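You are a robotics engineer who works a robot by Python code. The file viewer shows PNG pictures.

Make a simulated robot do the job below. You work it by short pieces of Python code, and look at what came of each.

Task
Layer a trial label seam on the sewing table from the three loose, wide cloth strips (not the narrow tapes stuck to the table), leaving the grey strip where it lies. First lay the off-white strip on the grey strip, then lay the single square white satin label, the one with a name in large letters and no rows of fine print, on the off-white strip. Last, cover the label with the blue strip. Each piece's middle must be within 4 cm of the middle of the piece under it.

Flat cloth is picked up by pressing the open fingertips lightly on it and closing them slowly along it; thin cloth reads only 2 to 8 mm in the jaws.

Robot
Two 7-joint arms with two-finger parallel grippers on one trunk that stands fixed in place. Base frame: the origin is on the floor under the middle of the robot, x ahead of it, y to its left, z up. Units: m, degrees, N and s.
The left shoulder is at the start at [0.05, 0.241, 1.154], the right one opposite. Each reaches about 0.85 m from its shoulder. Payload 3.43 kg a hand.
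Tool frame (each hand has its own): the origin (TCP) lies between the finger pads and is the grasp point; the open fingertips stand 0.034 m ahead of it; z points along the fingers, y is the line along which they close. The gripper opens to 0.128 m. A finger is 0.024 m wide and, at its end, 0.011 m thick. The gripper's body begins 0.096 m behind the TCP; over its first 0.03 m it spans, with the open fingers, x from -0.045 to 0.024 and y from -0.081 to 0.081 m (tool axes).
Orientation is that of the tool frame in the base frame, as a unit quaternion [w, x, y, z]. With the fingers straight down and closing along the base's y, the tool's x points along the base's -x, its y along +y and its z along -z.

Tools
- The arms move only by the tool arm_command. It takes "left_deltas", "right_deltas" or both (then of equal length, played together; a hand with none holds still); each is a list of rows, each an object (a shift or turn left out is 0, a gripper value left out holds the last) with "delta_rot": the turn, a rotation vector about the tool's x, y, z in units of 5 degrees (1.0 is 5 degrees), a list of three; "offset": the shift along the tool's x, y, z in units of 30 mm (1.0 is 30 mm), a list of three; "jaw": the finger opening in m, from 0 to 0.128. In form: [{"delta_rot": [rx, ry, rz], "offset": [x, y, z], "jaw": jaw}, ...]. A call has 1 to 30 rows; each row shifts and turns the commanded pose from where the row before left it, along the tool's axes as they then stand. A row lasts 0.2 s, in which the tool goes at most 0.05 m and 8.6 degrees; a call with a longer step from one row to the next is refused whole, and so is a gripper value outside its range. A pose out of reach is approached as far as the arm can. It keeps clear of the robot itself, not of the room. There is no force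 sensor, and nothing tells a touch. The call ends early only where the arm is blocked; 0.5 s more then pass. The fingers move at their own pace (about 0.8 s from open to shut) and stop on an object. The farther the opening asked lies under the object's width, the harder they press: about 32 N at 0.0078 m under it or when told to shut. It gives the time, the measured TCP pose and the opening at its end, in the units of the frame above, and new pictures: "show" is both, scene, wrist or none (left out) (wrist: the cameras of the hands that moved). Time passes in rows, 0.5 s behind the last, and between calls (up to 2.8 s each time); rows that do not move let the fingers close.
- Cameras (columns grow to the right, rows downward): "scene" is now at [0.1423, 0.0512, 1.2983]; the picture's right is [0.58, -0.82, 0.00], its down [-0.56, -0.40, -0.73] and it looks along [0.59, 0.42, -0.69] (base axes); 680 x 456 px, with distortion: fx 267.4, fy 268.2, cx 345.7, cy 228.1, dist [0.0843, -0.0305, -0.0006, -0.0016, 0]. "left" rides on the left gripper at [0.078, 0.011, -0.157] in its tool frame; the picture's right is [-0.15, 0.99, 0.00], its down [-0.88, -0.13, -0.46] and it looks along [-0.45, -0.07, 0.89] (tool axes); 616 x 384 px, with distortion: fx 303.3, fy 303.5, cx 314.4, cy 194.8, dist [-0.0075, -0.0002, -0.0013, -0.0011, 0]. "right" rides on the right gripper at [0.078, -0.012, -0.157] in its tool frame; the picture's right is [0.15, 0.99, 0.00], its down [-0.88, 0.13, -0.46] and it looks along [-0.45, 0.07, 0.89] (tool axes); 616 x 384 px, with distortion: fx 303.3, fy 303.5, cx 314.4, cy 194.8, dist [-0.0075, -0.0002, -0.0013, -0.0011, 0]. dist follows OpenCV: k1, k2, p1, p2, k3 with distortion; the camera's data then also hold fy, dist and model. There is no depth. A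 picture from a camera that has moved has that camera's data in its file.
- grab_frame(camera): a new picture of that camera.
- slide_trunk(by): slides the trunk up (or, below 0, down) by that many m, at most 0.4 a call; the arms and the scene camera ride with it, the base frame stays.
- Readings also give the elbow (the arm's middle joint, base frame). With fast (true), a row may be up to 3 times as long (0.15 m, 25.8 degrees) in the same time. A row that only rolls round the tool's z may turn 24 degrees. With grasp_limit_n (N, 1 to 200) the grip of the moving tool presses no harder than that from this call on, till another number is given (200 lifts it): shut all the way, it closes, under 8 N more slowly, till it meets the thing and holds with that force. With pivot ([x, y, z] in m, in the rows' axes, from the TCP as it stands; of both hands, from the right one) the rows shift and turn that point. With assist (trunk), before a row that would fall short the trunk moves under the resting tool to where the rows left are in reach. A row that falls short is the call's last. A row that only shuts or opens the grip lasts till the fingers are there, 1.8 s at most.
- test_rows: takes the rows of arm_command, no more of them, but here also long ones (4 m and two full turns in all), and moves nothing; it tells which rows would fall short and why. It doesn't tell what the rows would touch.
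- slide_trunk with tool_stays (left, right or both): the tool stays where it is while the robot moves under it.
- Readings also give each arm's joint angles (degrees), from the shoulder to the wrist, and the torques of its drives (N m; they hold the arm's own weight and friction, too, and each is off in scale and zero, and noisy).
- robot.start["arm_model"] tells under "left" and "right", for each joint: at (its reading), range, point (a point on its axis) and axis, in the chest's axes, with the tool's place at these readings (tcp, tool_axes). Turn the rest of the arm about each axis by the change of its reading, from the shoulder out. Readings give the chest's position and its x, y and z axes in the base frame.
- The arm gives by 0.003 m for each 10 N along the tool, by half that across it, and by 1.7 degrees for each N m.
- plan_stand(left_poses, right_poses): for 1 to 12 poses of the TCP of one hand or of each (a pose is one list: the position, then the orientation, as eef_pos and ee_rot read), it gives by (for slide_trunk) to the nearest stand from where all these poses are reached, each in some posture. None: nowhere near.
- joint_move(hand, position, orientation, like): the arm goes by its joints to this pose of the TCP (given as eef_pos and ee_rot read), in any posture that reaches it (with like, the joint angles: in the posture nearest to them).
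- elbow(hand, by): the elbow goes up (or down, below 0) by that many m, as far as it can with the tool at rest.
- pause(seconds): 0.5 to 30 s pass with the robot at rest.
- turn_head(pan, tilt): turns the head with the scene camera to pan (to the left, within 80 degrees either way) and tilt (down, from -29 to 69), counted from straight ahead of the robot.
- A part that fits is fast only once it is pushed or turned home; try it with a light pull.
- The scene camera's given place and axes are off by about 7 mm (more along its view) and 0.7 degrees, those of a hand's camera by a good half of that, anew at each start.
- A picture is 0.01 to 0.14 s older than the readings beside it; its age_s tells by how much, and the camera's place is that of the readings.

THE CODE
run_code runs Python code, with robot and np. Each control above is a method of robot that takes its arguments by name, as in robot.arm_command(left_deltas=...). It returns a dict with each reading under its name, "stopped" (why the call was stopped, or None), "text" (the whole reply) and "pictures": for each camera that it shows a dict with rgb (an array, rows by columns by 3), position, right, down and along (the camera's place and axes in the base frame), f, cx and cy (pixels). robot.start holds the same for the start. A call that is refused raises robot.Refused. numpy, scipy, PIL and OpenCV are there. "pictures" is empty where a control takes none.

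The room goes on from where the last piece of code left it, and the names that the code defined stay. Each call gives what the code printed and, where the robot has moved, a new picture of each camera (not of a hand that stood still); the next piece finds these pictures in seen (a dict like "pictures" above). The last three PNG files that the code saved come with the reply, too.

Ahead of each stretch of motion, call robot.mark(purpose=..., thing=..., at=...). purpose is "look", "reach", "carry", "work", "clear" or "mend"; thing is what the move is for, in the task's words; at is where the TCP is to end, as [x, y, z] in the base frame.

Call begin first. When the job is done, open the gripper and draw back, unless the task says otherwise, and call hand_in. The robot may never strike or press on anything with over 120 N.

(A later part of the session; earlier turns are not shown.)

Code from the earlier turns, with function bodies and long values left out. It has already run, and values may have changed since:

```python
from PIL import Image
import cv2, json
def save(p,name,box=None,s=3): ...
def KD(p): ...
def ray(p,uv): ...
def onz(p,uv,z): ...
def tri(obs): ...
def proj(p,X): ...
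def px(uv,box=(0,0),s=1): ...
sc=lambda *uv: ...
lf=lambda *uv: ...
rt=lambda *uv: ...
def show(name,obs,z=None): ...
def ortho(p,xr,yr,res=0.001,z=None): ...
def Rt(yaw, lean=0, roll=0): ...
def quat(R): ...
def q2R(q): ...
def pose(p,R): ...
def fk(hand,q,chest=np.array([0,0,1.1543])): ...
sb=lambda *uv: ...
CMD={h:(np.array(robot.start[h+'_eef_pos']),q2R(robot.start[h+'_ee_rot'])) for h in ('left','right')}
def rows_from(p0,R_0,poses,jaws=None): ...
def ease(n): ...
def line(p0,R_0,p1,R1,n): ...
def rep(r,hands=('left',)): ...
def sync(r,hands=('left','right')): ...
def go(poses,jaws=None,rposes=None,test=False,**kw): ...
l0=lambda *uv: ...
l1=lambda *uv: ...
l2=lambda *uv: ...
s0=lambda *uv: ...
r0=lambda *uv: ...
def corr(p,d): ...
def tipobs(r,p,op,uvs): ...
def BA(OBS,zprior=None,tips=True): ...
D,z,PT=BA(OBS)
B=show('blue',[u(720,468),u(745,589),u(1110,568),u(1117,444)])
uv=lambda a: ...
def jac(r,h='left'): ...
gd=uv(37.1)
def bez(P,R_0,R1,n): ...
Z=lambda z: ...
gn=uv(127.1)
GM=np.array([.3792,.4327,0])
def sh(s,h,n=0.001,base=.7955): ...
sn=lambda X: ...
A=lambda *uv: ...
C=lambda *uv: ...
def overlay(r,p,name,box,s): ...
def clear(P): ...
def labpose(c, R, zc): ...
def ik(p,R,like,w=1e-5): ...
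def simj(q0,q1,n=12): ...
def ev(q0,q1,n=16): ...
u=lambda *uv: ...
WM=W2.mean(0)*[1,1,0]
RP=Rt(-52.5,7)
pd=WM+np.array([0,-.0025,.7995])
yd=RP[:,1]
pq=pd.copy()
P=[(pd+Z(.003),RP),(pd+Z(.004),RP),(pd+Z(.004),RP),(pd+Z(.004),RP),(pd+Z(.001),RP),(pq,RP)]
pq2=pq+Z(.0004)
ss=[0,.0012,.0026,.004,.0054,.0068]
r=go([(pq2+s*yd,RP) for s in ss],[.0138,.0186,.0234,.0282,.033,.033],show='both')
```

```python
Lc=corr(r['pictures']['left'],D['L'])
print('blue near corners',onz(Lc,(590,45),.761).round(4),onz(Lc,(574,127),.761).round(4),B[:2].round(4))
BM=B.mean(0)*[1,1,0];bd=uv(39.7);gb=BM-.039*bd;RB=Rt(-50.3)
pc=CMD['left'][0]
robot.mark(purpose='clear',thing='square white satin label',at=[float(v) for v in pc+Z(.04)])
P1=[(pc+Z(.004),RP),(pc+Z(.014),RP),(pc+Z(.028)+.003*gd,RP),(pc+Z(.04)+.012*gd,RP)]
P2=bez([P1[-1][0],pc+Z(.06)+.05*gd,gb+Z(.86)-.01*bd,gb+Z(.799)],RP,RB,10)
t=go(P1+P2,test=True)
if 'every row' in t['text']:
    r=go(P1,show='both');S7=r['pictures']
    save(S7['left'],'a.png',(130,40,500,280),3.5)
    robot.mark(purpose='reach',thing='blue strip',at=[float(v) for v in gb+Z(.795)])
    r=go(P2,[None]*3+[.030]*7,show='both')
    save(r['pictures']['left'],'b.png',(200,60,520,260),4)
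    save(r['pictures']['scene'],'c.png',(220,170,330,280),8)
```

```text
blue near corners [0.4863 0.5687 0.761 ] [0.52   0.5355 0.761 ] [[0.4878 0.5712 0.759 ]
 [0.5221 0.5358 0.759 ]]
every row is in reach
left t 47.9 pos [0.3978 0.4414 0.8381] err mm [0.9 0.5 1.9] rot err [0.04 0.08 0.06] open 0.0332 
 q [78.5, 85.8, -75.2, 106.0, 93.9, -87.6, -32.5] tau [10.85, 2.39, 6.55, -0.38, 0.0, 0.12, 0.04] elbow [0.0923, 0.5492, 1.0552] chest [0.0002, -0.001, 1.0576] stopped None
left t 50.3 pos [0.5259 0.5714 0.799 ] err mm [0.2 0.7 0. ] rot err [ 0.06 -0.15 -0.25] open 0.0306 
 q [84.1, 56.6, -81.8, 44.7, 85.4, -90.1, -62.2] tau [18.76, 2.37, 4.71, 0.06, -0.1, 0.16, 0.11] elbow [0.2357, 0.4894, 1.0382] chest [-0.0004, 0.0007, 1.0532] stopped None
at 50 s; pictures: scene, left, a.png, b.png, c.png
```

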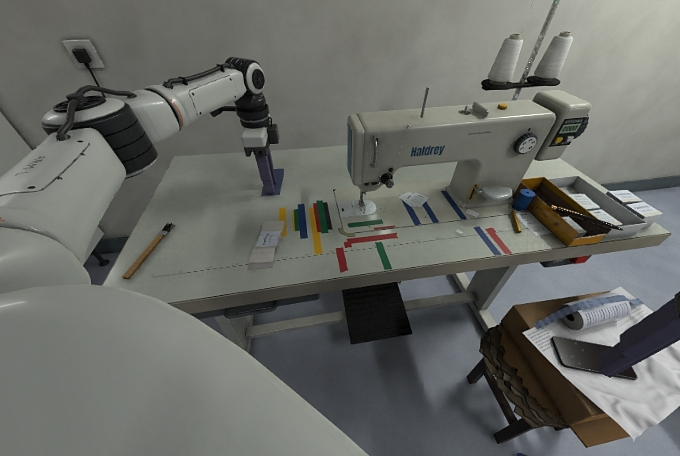

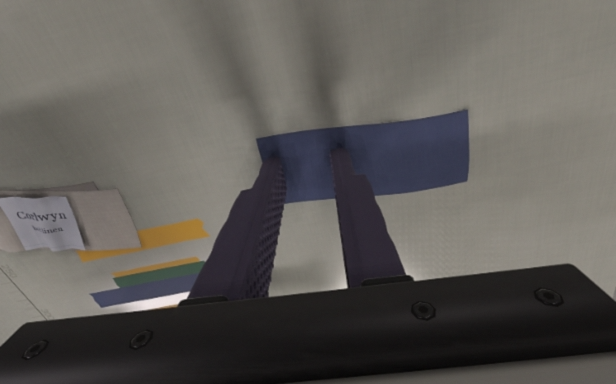

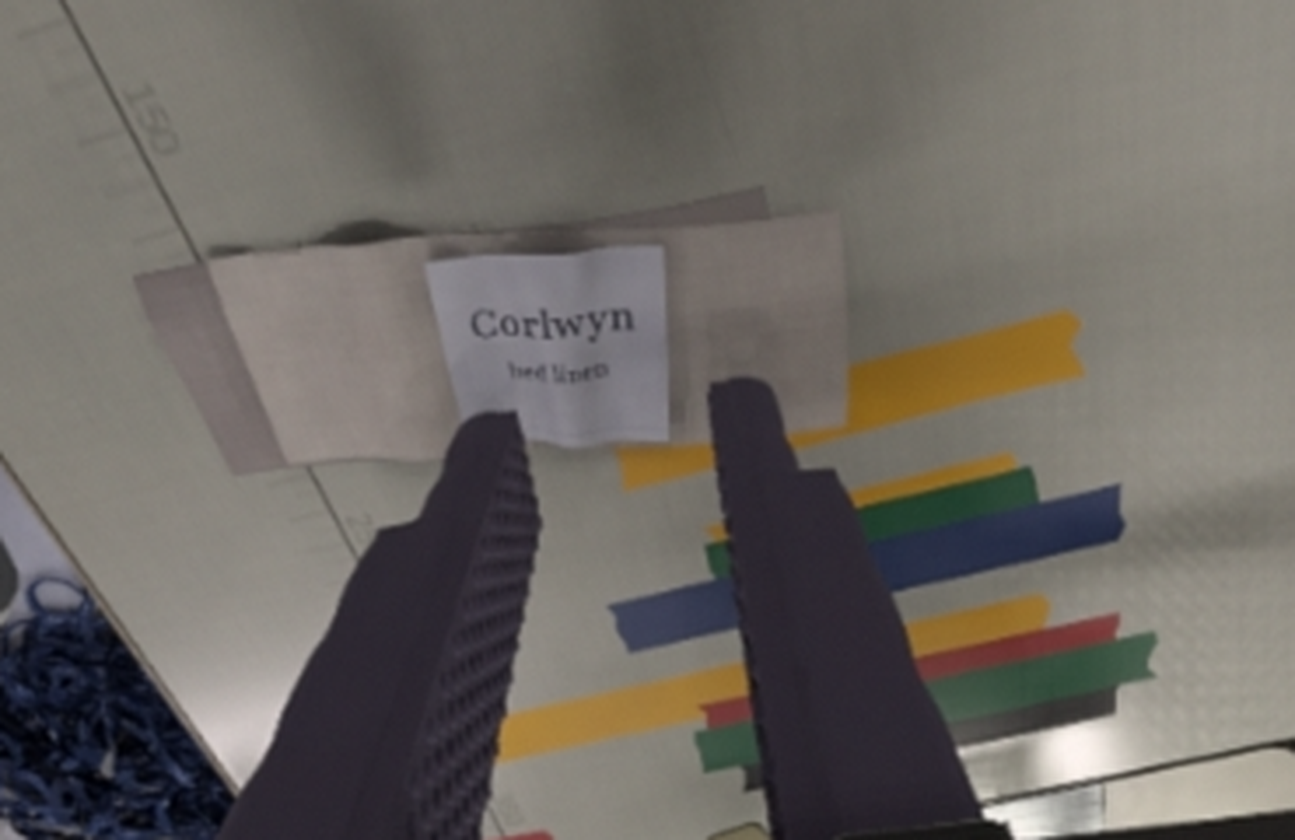

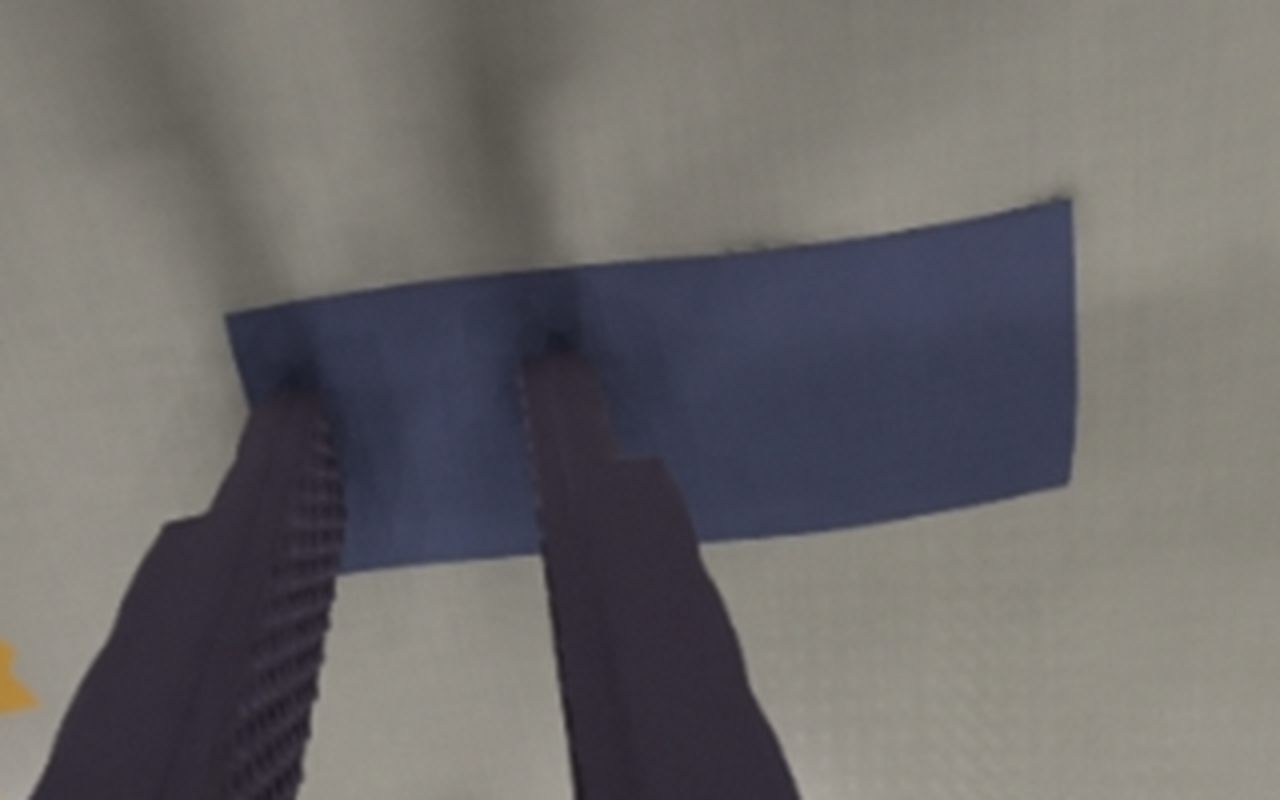

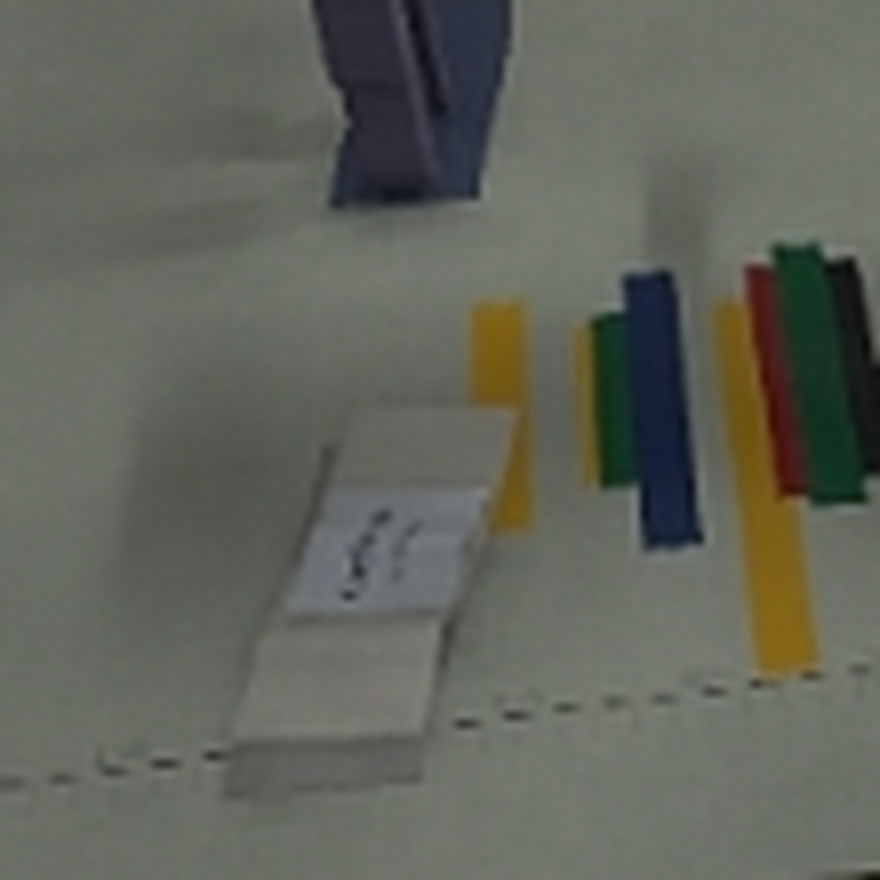

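```python
Lc=corr(S7['left'],D['L']);u=lambda *uv:(Lc,px(uv,(130,40),3.5))
W3=show('white',[u(206,260),u(286,466),u(848,427),u(840,212)],.762)
L3=show('label',[u(426,263),u(467,443),u(669,441),u(663,246)],.764)
G3=show('grey',[u(134,276),u(232,475),u(763,186)],.761)
print('white',sn(W3.mean(0)),'label',sn(L3.mean(0)),[sn(x) for x in L3],'grey',sn((G3[1]+G3[2])/2))
t0=r['left_joint torques'][0];J=jac(r)[:,2]
r=go(line(*CMD['left'],gb+Z(.7932),RB,2),show='wrist')
f=(t0-r['left_joint torques'][0])/J[0];print('force',f)
if f>2.5:
    r=go([CMD['left']]*8,list(np.linspace(.025,0,6))+[0,0],show='both')
save(r['pictures']['left'],'a.png',(200,60,520,260),4)
```

```text
white [[0.3147, 0.4174], [0.3447, 0.3788], [0.4525, 0.4497], [0.4229, 0.4888]] mid [0.3837 0.4337 0.762 ] sides [0.1296, 0.0489, 0.129, 0.049] ang [-146.6, -52.1, 33.3, 127.2]
label [[0.3542, 0.4394], [0.3784, 0.4055], [0.418, 0.4279], [0.3947, 0.4659]] mid [0.3864 0.4347 0.764 ] sides [0.0484, 0.0417, 0.0455, 0.0446] ang [-146.8, -54.5, 29.5, 121.5]
grey [[0.3025, 0.4064], [0.3345, 0.3698], [0.4067, 0.4853]] mid [0.3479 0.4205 0.761 ] sides [0.1307, 0.0486, 0.1362] ang [-142.9, -48.8, 58.0]
white [ 0.0042 -0.0019] label [ 0.0069 -0.0027] [array([-0.0159,  0.0204]), array([-0.0171, -0.0212]), array([ 0.0281, -0.0273]), array([0.0324, 0.0171])] grey [-0.0099  0.0011]
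left t 51.0 pos [0.5271 0.573  0.7971] err mm [1.4 2.3 3.9] rot err [-0.05 -0.1  -0.25] open 0.0306 
 q [83.5, 56.4, -81.6, 44.3, 85.5, -89.4, -62.4] tau [16.31, 1.58, 4.25, 0.4, 0.08, 0.16, 0.05] elbow [0.2367, 0.4884, 1.0336] chest [-0.0006, 0.0005, 1.0532] stopped None
force 5.156802392796347
left t 58.8 pos [0.5253 0.5723 0.7945] err mm [-0.4  1.6  1.3] rot err [-0.2  -0.16 -0.25] open 0.0066 
 q [83.5, 56.7, -81.6, 44.8, 85.4, -89.3, -62.2] tau [17.01, 1.49, 4.12, 0.17, 0.03, 0.05, 0.01] elbow [0.2347, 0.4904, 1.0335] chest [-0.0006, 0.0005, 1.0532] stopped None
at 59 s; pictures: scene, left, a.png
```

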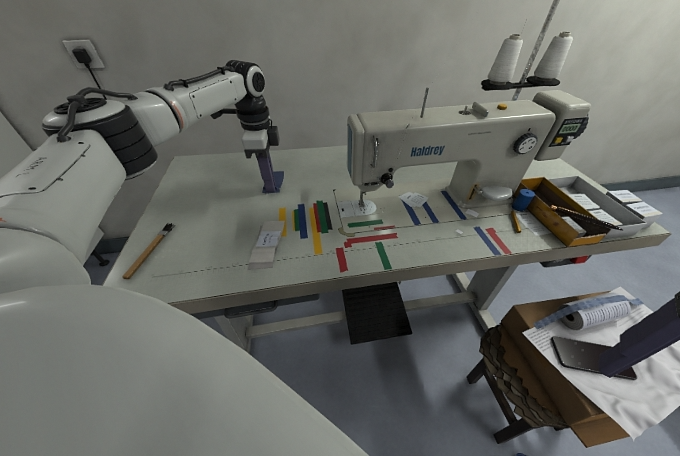

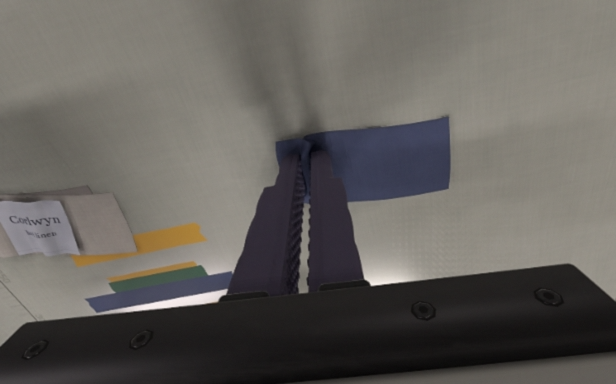

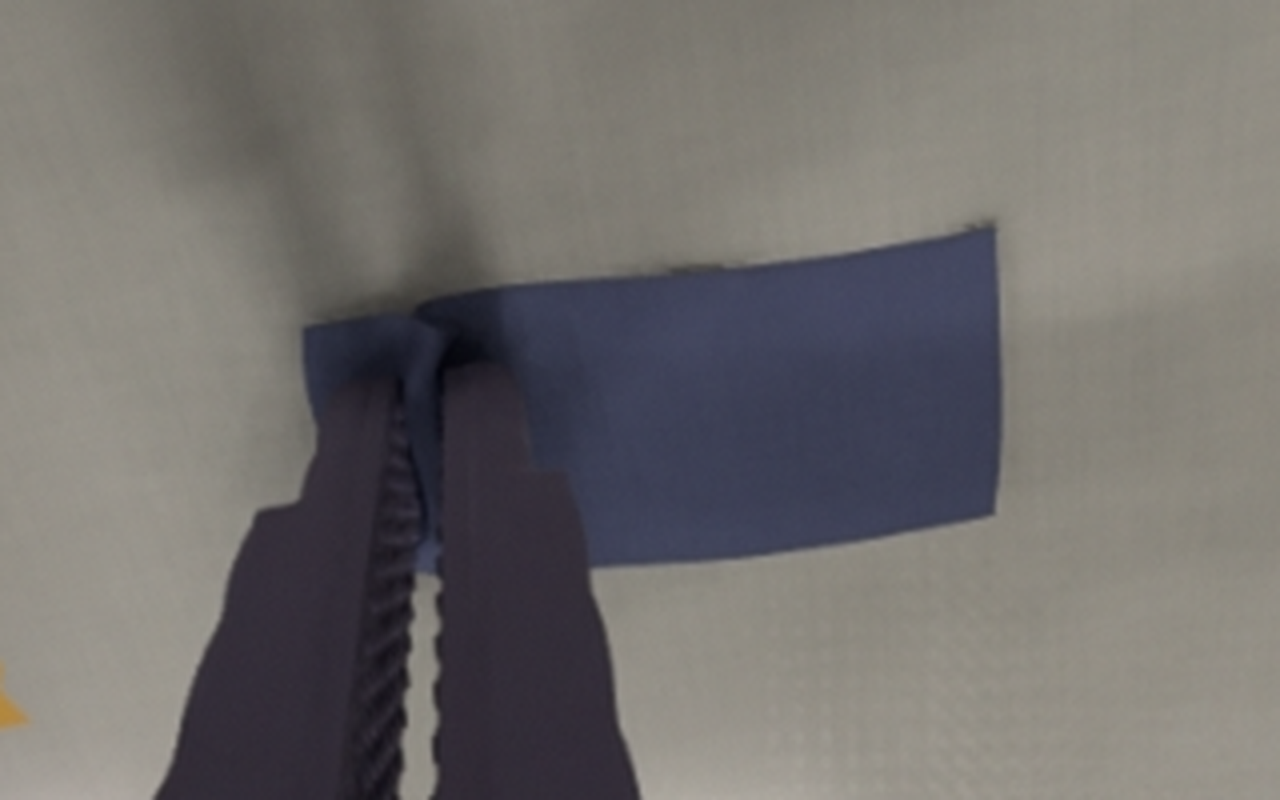

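```python
pc=CMD['left'][0]
RB2=Rt(-55.5)
p1=GM+.095*gd-.004*gn+Z(.905)
robot.mark(purpose='carry',thing='blue strip',at=[float(v) for v in GM-.028*gd+Z(.80)])
P=[(pc+Z(.006),RB)]+bez([pc+Z(.006),pc+Z(.09),pc+Z(.115)-.02*bd,p1],RB,RB2,11)
t=go(P,test=True)
if 'every row' in t['text']:
    r=go(P,show='both')
    S8={c:robot.grab_frame(camera=c)['pictures'][c] for c in ('scene','left')}
    save(S8['left'],'a.png',(130,40,500,280),3.5)
    save(S8['scene'],'b.png',(220,140,330,280),8)
```

```text
every row is in reach
left t 61.7 pos [0.4576 0.4902 0.9039] err mm [ 0.2  3.4 -1.1] rot err [ 0.11  0.2  -0.06] open 0.0066 
 q [93.4, 70.8, -78.7, 82.0, 89.1, -104.8, -44.1] tau [14.65, -1.58, 6.51, -0.32, 0.12, -0.13, -0.08] elbow [0.1691, 0.5294, 1.0646] chest [-0.0003, 0.0007, 1.0537] stopped None
at 62 s; pictures: scene, left, a.png, b.png
```

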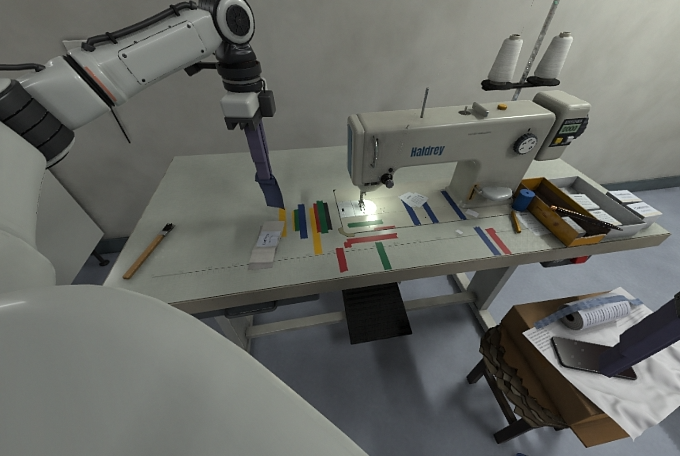

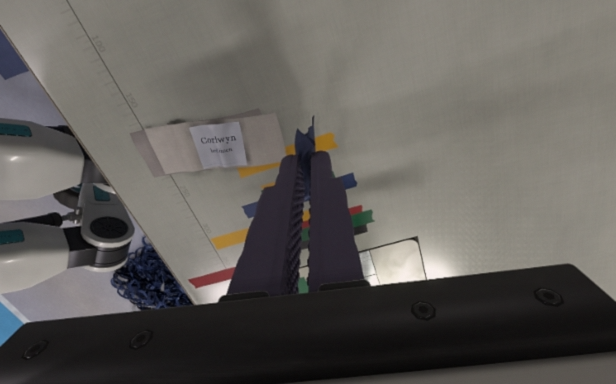

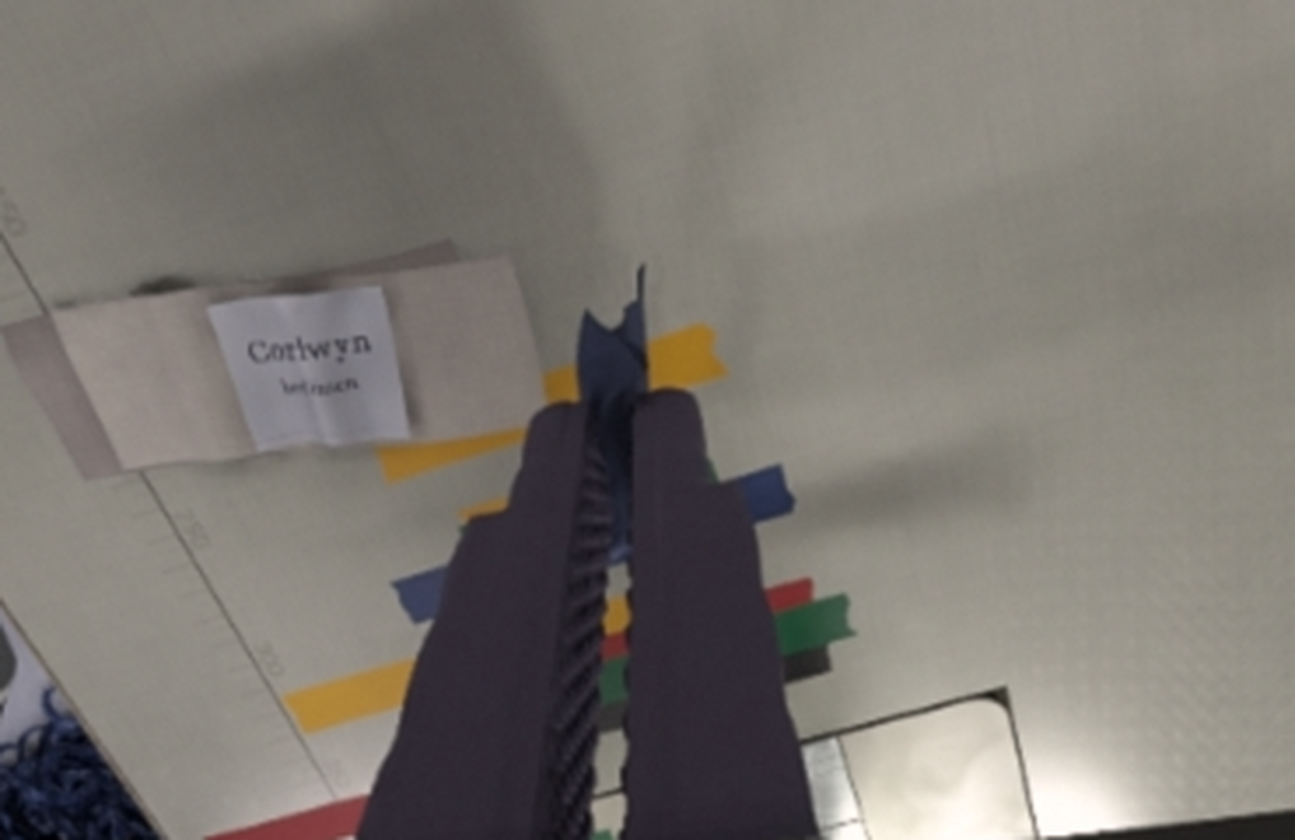

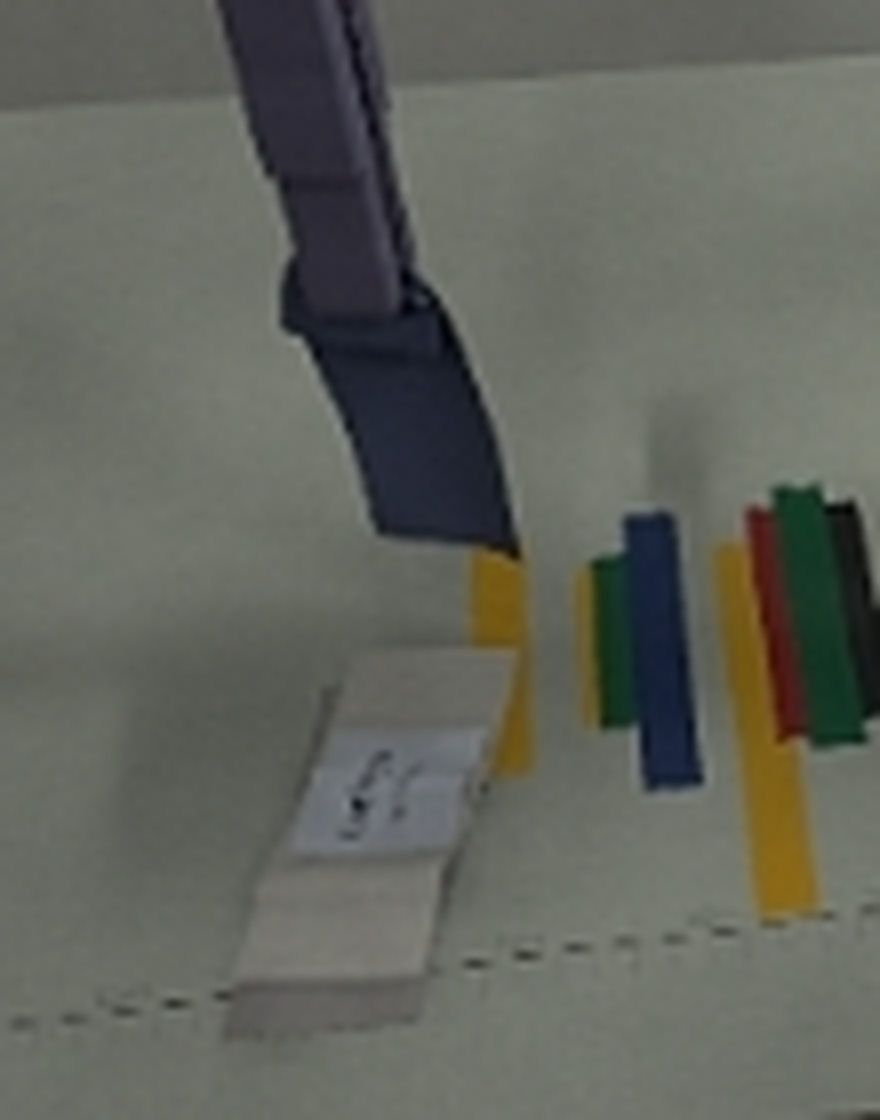

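```python
Sc=corr(S8['scene'],D['S']);Lc=corr(S8['left'],D['L'])
x,res=tri([(Sc,px((376,534),(220,140),8)),(Lc,px((643,265),(130,40),3.5))]);print('tail left',x.round(4),res,sn(x))
x2,res=tri([(Sc,px((281,327),(220,140),8)),(Lc,px((586,311),(130,40),3.5))]);print('flap left',x2.round(4),res,sn(x2))
tcp=np.array(r['left_eef_pos']);print('tcp',sn(tcp),tcp[2]-.034)
yh=RB2[:,1]
for q_,ref in [((522,561),x),((440,359),x2)]:
    o,d=ray(Sc,px(q_,(220,140),8));t=((ref-o)@yh)/(d@yh);X=o+t*d;print(q_,X.round(4),sn(X),np.linalg.norm(X-ref))
u=lambda *uv:(Lc,px(uv,(130,40),3.5))
L4=show('label',[u(208,305),u(257,452),u(410,438),u(383,285)],.764);print([sn(x) for x in L4])
W4=show('white',[u(52,310),u(124,470),u(554,425),u(509,255)],.762);print([sn(x) for x in W4])
```

```text
tail left [0.4539 0.5071 0.7764] [0.0008, 0.0008] [0.1045 0.0143]
flap left [0.4419 0.51   0.8572] [0.0001, 0.0001] [0.0967 0.0238]
tcp [ 0.0972 -0.0014] 0.8699
(522, 561) [0.4782 0.4718 0.7658] [ 0.1025 -0.0285] 0.044168830428232636
(440, 359) [0.4662 0.4748 0.8475] [ 0.0947 -0.0189] 0.043864634073756376
label [[0.3539, 0.4411], [0.3788, 0.4053], [0.4173, 0.4296], [0.3949, 0.4679]] mid [0.3862 0.436  0.764 ] sides [0.049, 0.0437, 0.0455, 0.0443] ang [-146.9, -55.1, 32.2, 120.3]
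[array([-0.0151,  0.022 ]), array([-0.0168, -0.0216]), array([ 0.0285, -0.0255]), array([0.0337, 0.0185])]
white [[0.3149, 0.4195], [0.3448, 0.3809], [0.4532, 0.4513], [0.4223, 0.4901]] mid [0.3838 0.4354 0.762 ] sides [0.1286, 0.0488, 0.1293, 0.0496] ang [-146.7, -52.3, 33.0, 128.5]
[array([-0.0593,  0.0282]), array([-0.0587, -0.0206]), array([ 0.0702, -0.0298]), array([0.069 , 0.0198])]
at 62 s; pictures: none, as the robot has not moved
```

```python
def tp(s,h,roll,n=-.002,yaw=-54):
    R=Rt(yaw,0,roll);return (GM+s*gd+n*gn+Z(.7625+h)-.034*R[:,2],R)
way=[(.087,.109,0),(.075,.107,0),(.066,.103,0),(.059,.097,0),(.051,.090,1),(.042,.082,3),(.032,.073,6),(.021,.064,9),(.010,.054,12),(-.001,.045,15),(-.012,.036,18),(-.021,.028,20),(-.028,.021,20),(-.031,.015,20)]
P=[tp(*w) for w in way]
t=go(P,test=True)
if 'every row' in t['text']:
    r=go(P,show='both')
    save(r['pictures']['left'],'a.png',(150,40,520,280),3.5)
    save(r['pictures']['scene'],'b.png',(220,170,330,280),8)
```

```text
every row is in reach
left t 65.7 pos [0.3642 0.4231 0.8108] err mm [-0.9  3.9  1.4] rot err [-0.17  0.1  -0.06] open 0.0067 
 q [83.3, 77.3, -86.1, 94.4, 104.3, -99.5, -35.7] tau [12.2, 2.18, 6.52, 0.23, 0.35, -0.2, -0.01] elbow [0.1352, 0.5401, 1.0447] chest [0.001, -0.0006, 1.0544] stopped None
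at 66 s; pictures: scene, left, a.png, b.png
```

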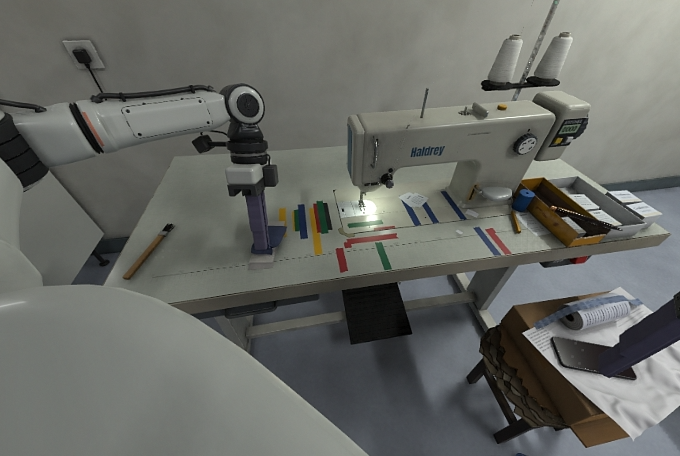

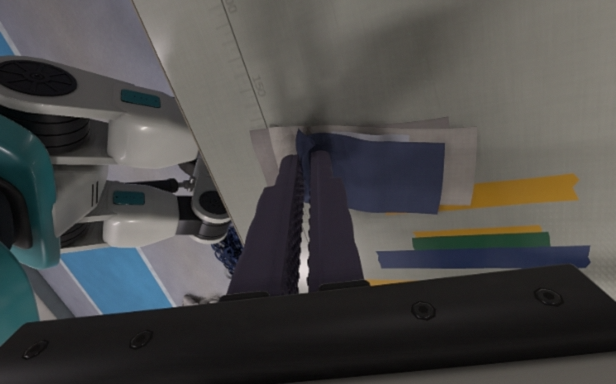

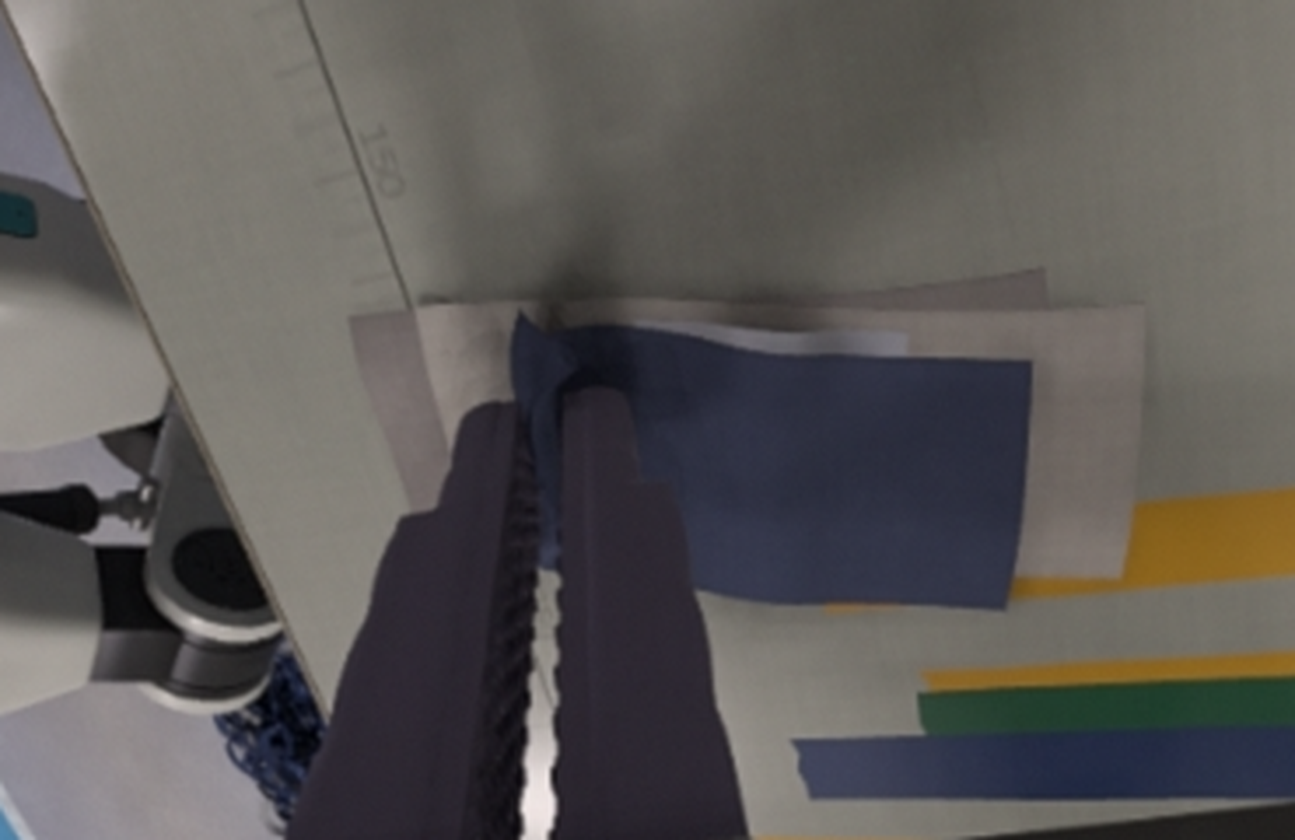

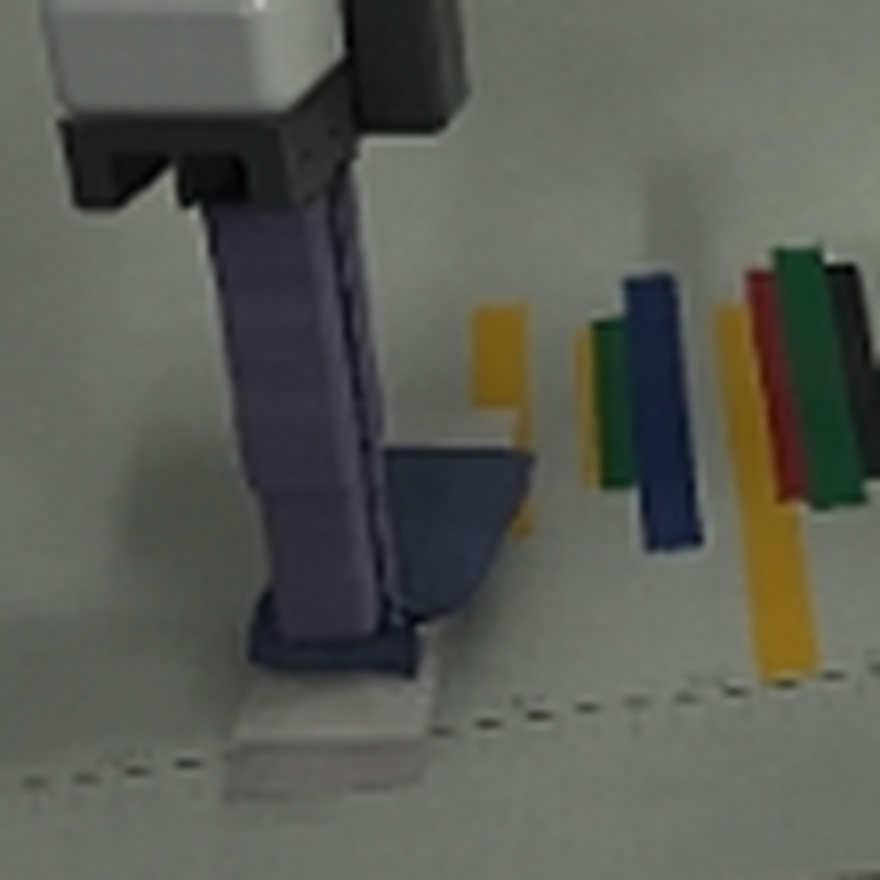

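```python
S9={c:robot.grab_frame(camera=c)['pictures'][c] for c in ('scene','left')}
Sc=corr(S9['scene'],D['S']);Lc=corr(S9['left'],D['L']);u=lambda *uv:(Lc,px(uv,(150,40),3.5))
for n,q_ in dict(bFL=(1033,361),bFR=(1006,610),bL1=(908,357),bL2=(790,353),lFL=(908,333),lL=(660,322),wFL=(1147,306),wFR=(1122,577),wNL=(413,307)).items(): print(n,sn(onz(*u(*q_),.763)))
x,res=tri([(Sc,px((250,660),(220,170),8)),u(521,313)]);print('flap left',x.round(4),res,sn(x))
tip=np.array(r['left_eef_pos'])+.034*q2R(r['left_ee_rot'])[:,2];print('tip',sn(tip),tip[2])
im=Image.fromarray(S9['left']['rgb'].astype(np.uint8)).crop((270,110,400,230)).resize((1040,960),Image.BICUBIC)
Image.fromarray((255*(np.array(im)/255.)**.6).astype(np.uint8)).save('a.png')
```

```text
bFL [0.0538 0.0105]
bFR [ 0.0506 -0.0373]
bL1 [0.0341 0.0121]
bL2 [0.0142 0.0138]
lFL [0.0342 0.0163]
lL [-0.0089  0.0207]
wFL [0.0699 0.0187]
wFR [ 0.0694 -0.0296]
wNL [-0.0589  0.0266]
flap left [0.3356 0.4313 0.7647] [0.0008, 0.0008] [-0.0356  0.0252]
tip [-0.0293  0.0017] 0.7788155086805225
at 66 s; pictures: a.png
```

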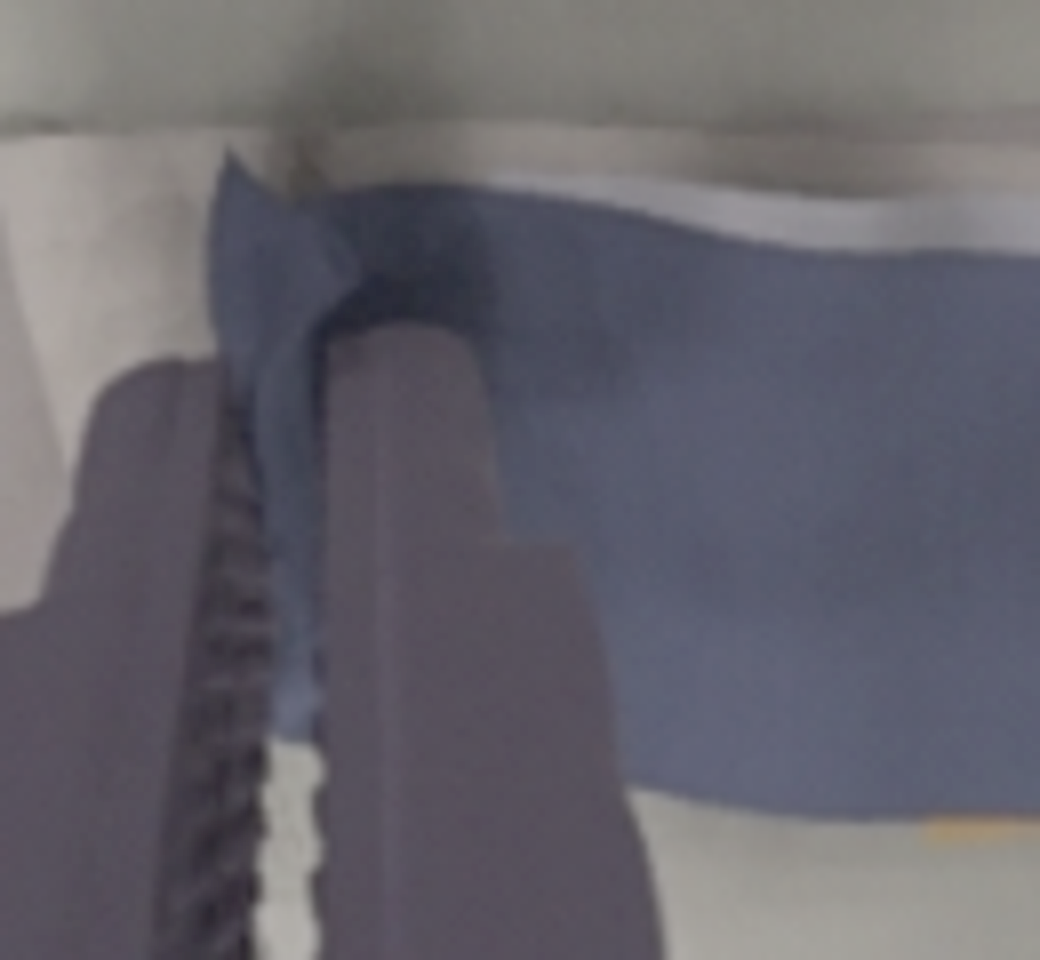

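```python
way=[(-.030,.011,20,-.002),(-.028,.008,17,-.002),(-.0275,.0065,12,-.002),(-.028,.005,7,-.002),(-.0285,.004,3,-.0015),(-.029,.003,0,0),(-.029,.003,0,.0025),(-.029,.003,0,.0045)]
yw=[-54]*6+[-53.3,-52.5]
r=go([tp(*w,yaw=y) for w,y in zip(way,yw)],show='both')
save(r['pictures']['left'],'a.png',(150,40,520,280),3.5)
save(r['pictures']['scene'],'b.png',(220,170,330,280),8)
im=Image.fromarray(r['pictures']['left']['rgb'].astype(np.uint8)).crop((250,100,400,230)).resize((1050,910),Image.BICUBIC)
Image.fromarray((255*(np.array(im)/255.)**.6).astype(np.uint8)).save('c.png')
```

```text
left t 67.6 pos [0.3535 0.42   0.7991] err mm [ 0.1  1.2 -0.4] rot err [-0.05 -0.1  -0.04] open 0.0064 
 q [82.0, 87.5, -85.4, 117.0, 88.2, -87.0, -23.0] tau [9.89, 2.63, 6.6, 0.01, -0.02, -0.09, 0.03] elbow [0.0815, 0.5471, 1.0529] chest [0.001, -0.0006, 1.0544] stopped None
at 68 s; pictures: scene, left, a.png, b.png, c.png
```

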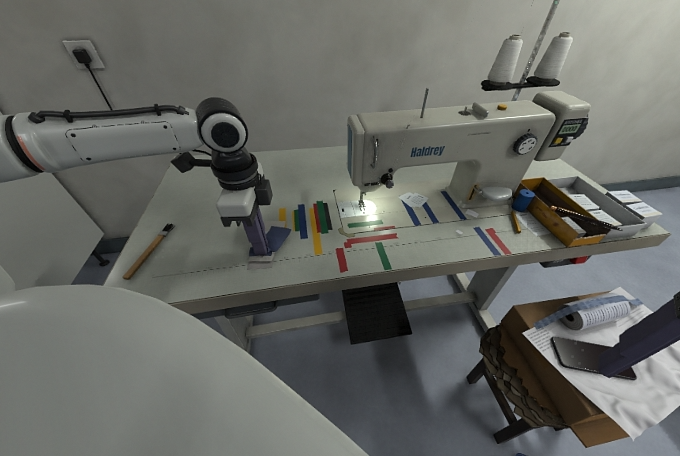

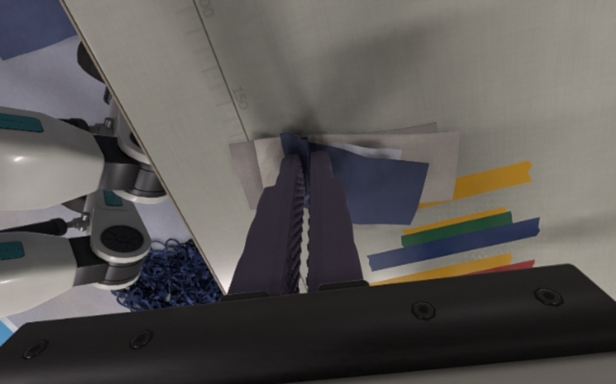

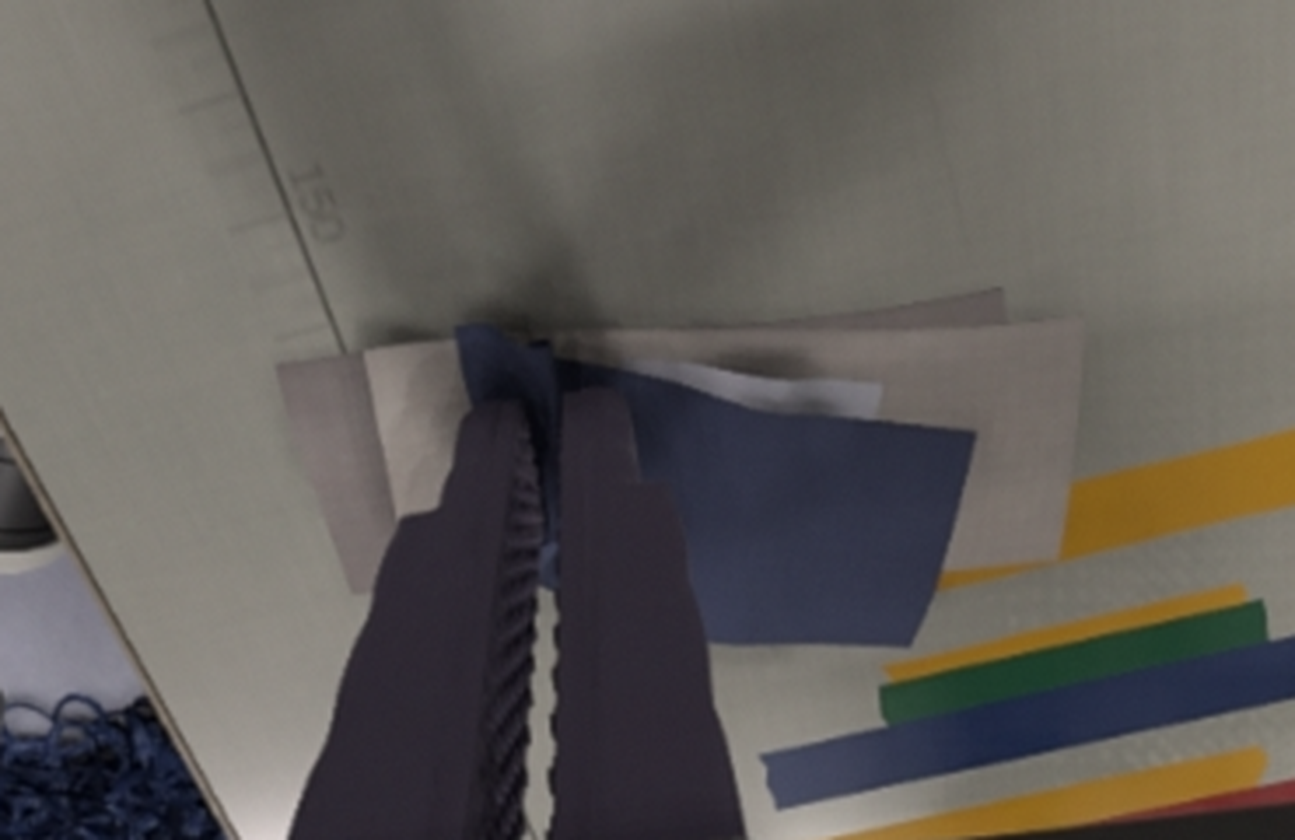

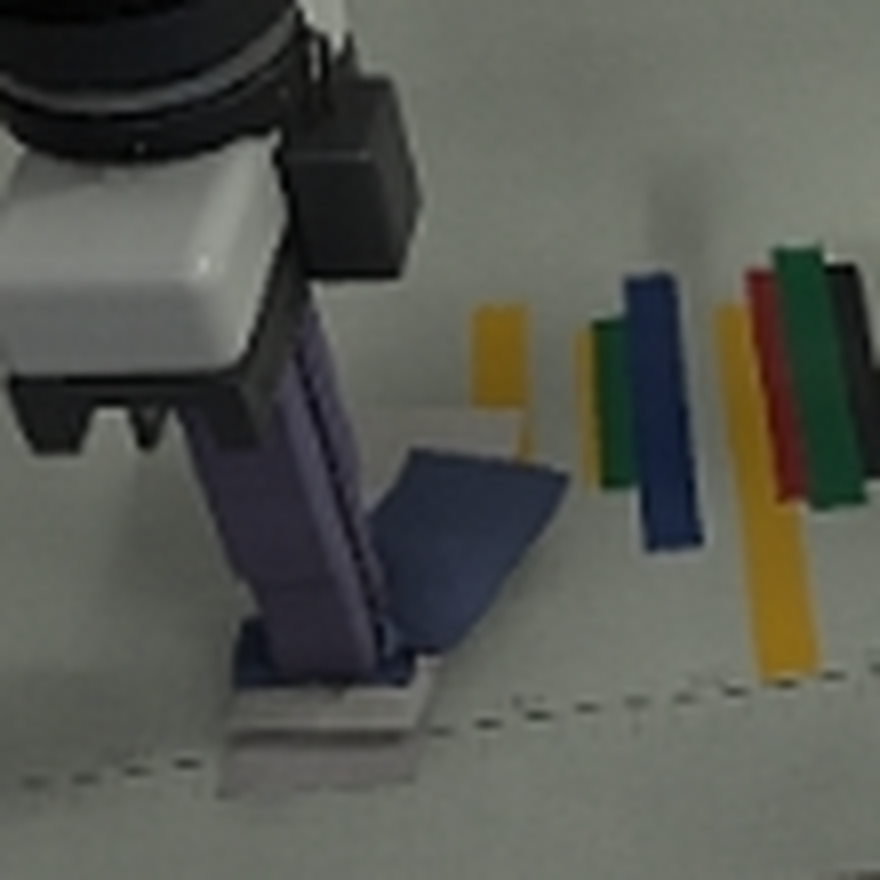

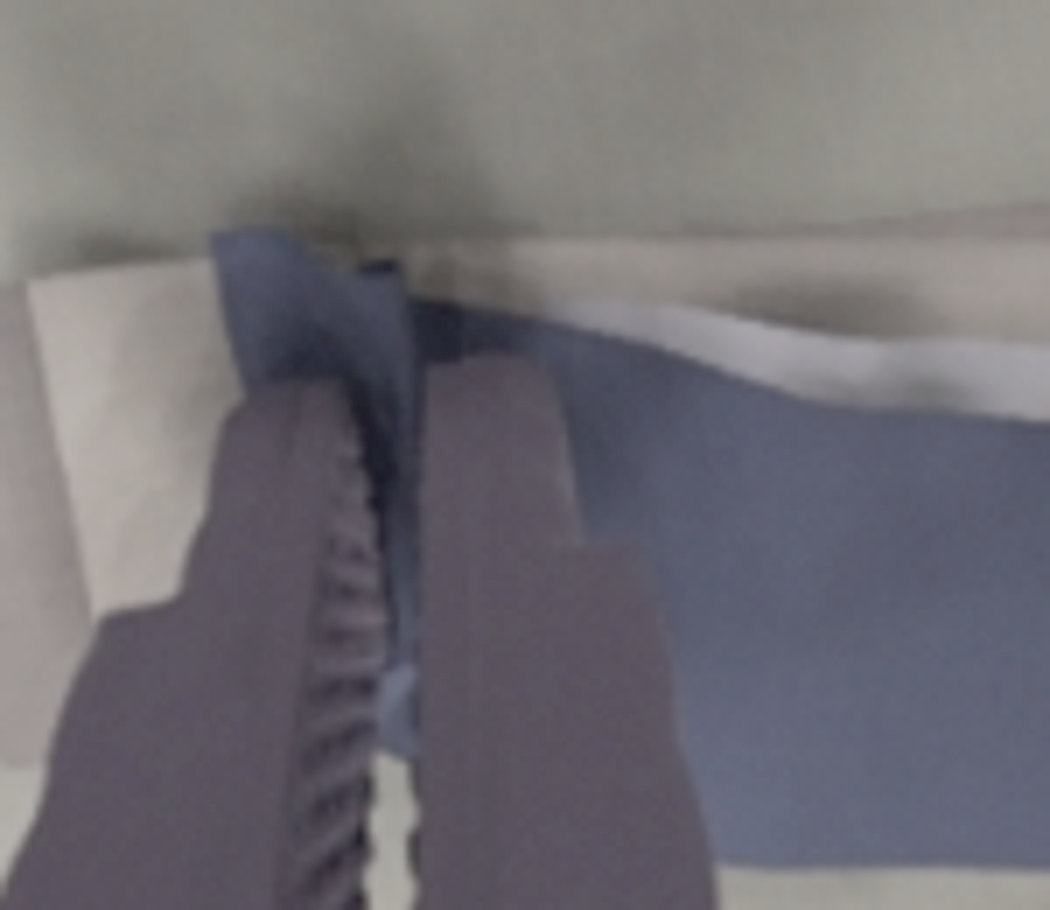

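```python
S10={c:robot.grab_frame(camera=c)['pictures'][c] for c in ('scene','left')}
Sc=corr(S10['scene'],D['S']);Lc=corr(S10['left'],D['L']);u=lambda *uv:(Lc,px(uv,(150,40),3.5))
for n,q_ in dict(bFL=(976,433),bFR=(911,647),bL1=(876,420),bL2=(760,412),bL3=(650,374),bL4=(560,356),bR=(715,642),bNL=(456,326),lFL=(883,383),lL=(660,361),wFL=(1084,319),wFR=(1059,556),wNL=(364,350),gNL=(277,367),gNR=(353,594),gFL=(1002,287)).items(): print(n,sn(onz(*u(*q_),.763)))
tip=np.array(r['left_eef_pos'])+.034*q2R(r['left_ee_rot'])[:,2];print('tip',sn(tip),tip[2])
Image.fromarray(ortho(Lc,(0.28,.48),(0.33,0.53),0.0002,z=.763)).save('a.png')
```

```text
bFL [ 0.0496 -0.003 ]
bFR [ 0.0379 -0.0487]
bL1 [0.0312 0.002 ]
bL2 [0.0101 0.0065]
bL3 [-0.0092  0.0164]
bL4 [-0.0248  0.0219]
bR [-0.002 -0.042]
bNL [-0.0422  0.0298]
lFL [0.0325 0.009 ]
lL [-0.0071  0.0186]
wFL [0.0679 0.0161]
wFR [ 0.0667 -0.0314]
wNL [-0.0593  0.0278]
gNL [-0.0756  0.0268]
gNR [-0.0729 -0.0209]
gFL [0.0532 0.0237]
tip [-0.0281  0.0053] 0.7651000680017681
at 68 s; pictures: a.png
```

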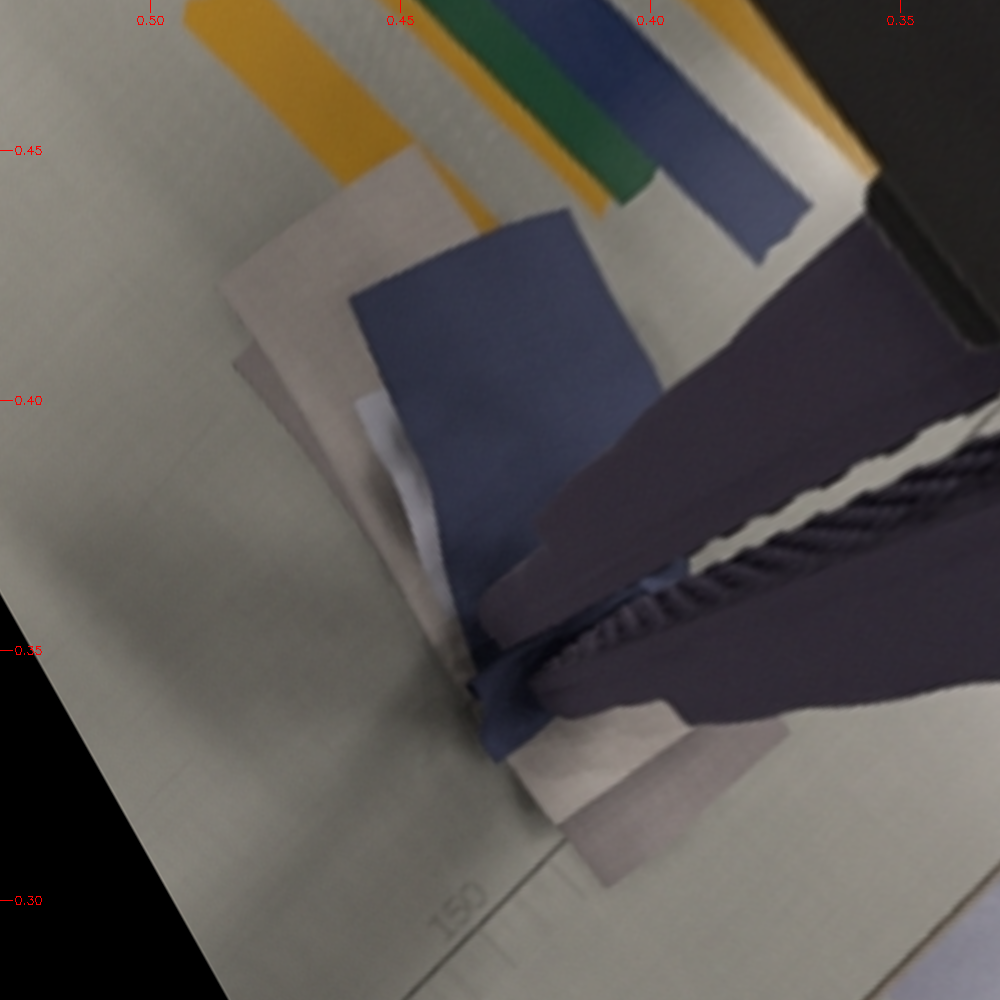

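```python
robot.mark(purpose='mend',thing='blue strip (line it up over the label)',at=[float(v) for v in tp(-.029,.004,0,.0045)[0]])
r=go([tp(-.029,.004,0,.0045,yaw=y) for y in (-51.5,-49,-46,-43,-41,-40.5)],show='both')
save(r['pictures']['left'],'a.png',(150,40,520,280),3.5)
save(r['pictures']['scene'],'b.png',(220,170,330,280),8)
def strip_view(p,name,z=.763):
    p=corr(p,D['L']) if p['rgb'].shape[1]==616 else corr(p,D['S'])
    res=.0002;s=np.arange(-.11,.11,res);n=np.arange(.06,-.07,-res);S_,N_=np.meshgrid(s,n)
    X=GM+S_.reshape(-1,1)*gd+N_.reshape(-1,1)*gn+Z(z)
    K,Dd=KD(p);Q=X-p['position'];c=np.stack([Q@p['right'],Q@p['down'],Q@p['along']],1)
    x=c[:,0]/c[:,2];y=c[:,1]/c[:,2];r2=x*x+y*y;k=1+Dd[0]*r2+Dd[1]*r2*r2
    U=K[0,0]*(x*k+2*Dd[2]*x*y+Dd[3]*(r2+2*x*x))+K[0,2];V=K[1,1]*(y*k+Dd[2]*(r2+2*y*y)+2*Dd[3]*x*y)+K[1,2]
    im=cv2.remap(p['rgb'].astype(np.uint8),U.reshape(S_.shape).astype(np.float32),V.reshape(S_.shape).astype(np.float32),cv2.INTER_CUBIC)
    im=(255*(im/255.)**.7).astype(np.uint8)
    for a in range(-10,11,2):
        cv2.putText(im,str(a*10),(int((a/100+.11)/res)-10,14),0,.45,(255,0,0),1)
        for b in range(-6,6,2): cv2.circle(im,(int((a/100+.11)/res),int((.06-b/100)/res)),2,(255,0,0),-1)
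    for b in range(-6,6,2): cv2.putText(im,str(b*10),(2,int((.06-b/100)/res)+4),0,.45,(255,0,0),1)
    Image.fromarray(im).save(name)
strip_view(r['pictures']['left'],'c.png')
```

```text
left t 69.1 pos [0.3541 0.4204 0.8014] err mm [0.7 1.6 0.9] rot err [-0.15 -0.07 -0.26] open 0.0061 
 q [81.5, 87.7, -84.7, 117.0, 88.2, -87.1, -11.0] tau [9.56, 1.47, 6.59, 0.17, 0.08, -0.11, 0.03] elbow [0.0829, 0.5496, 1.0499] chest [0.0011, -0.0006, 1.0544] stopped None
at 69 s; pictures: scene, left, a.png, b.png, c.png
```

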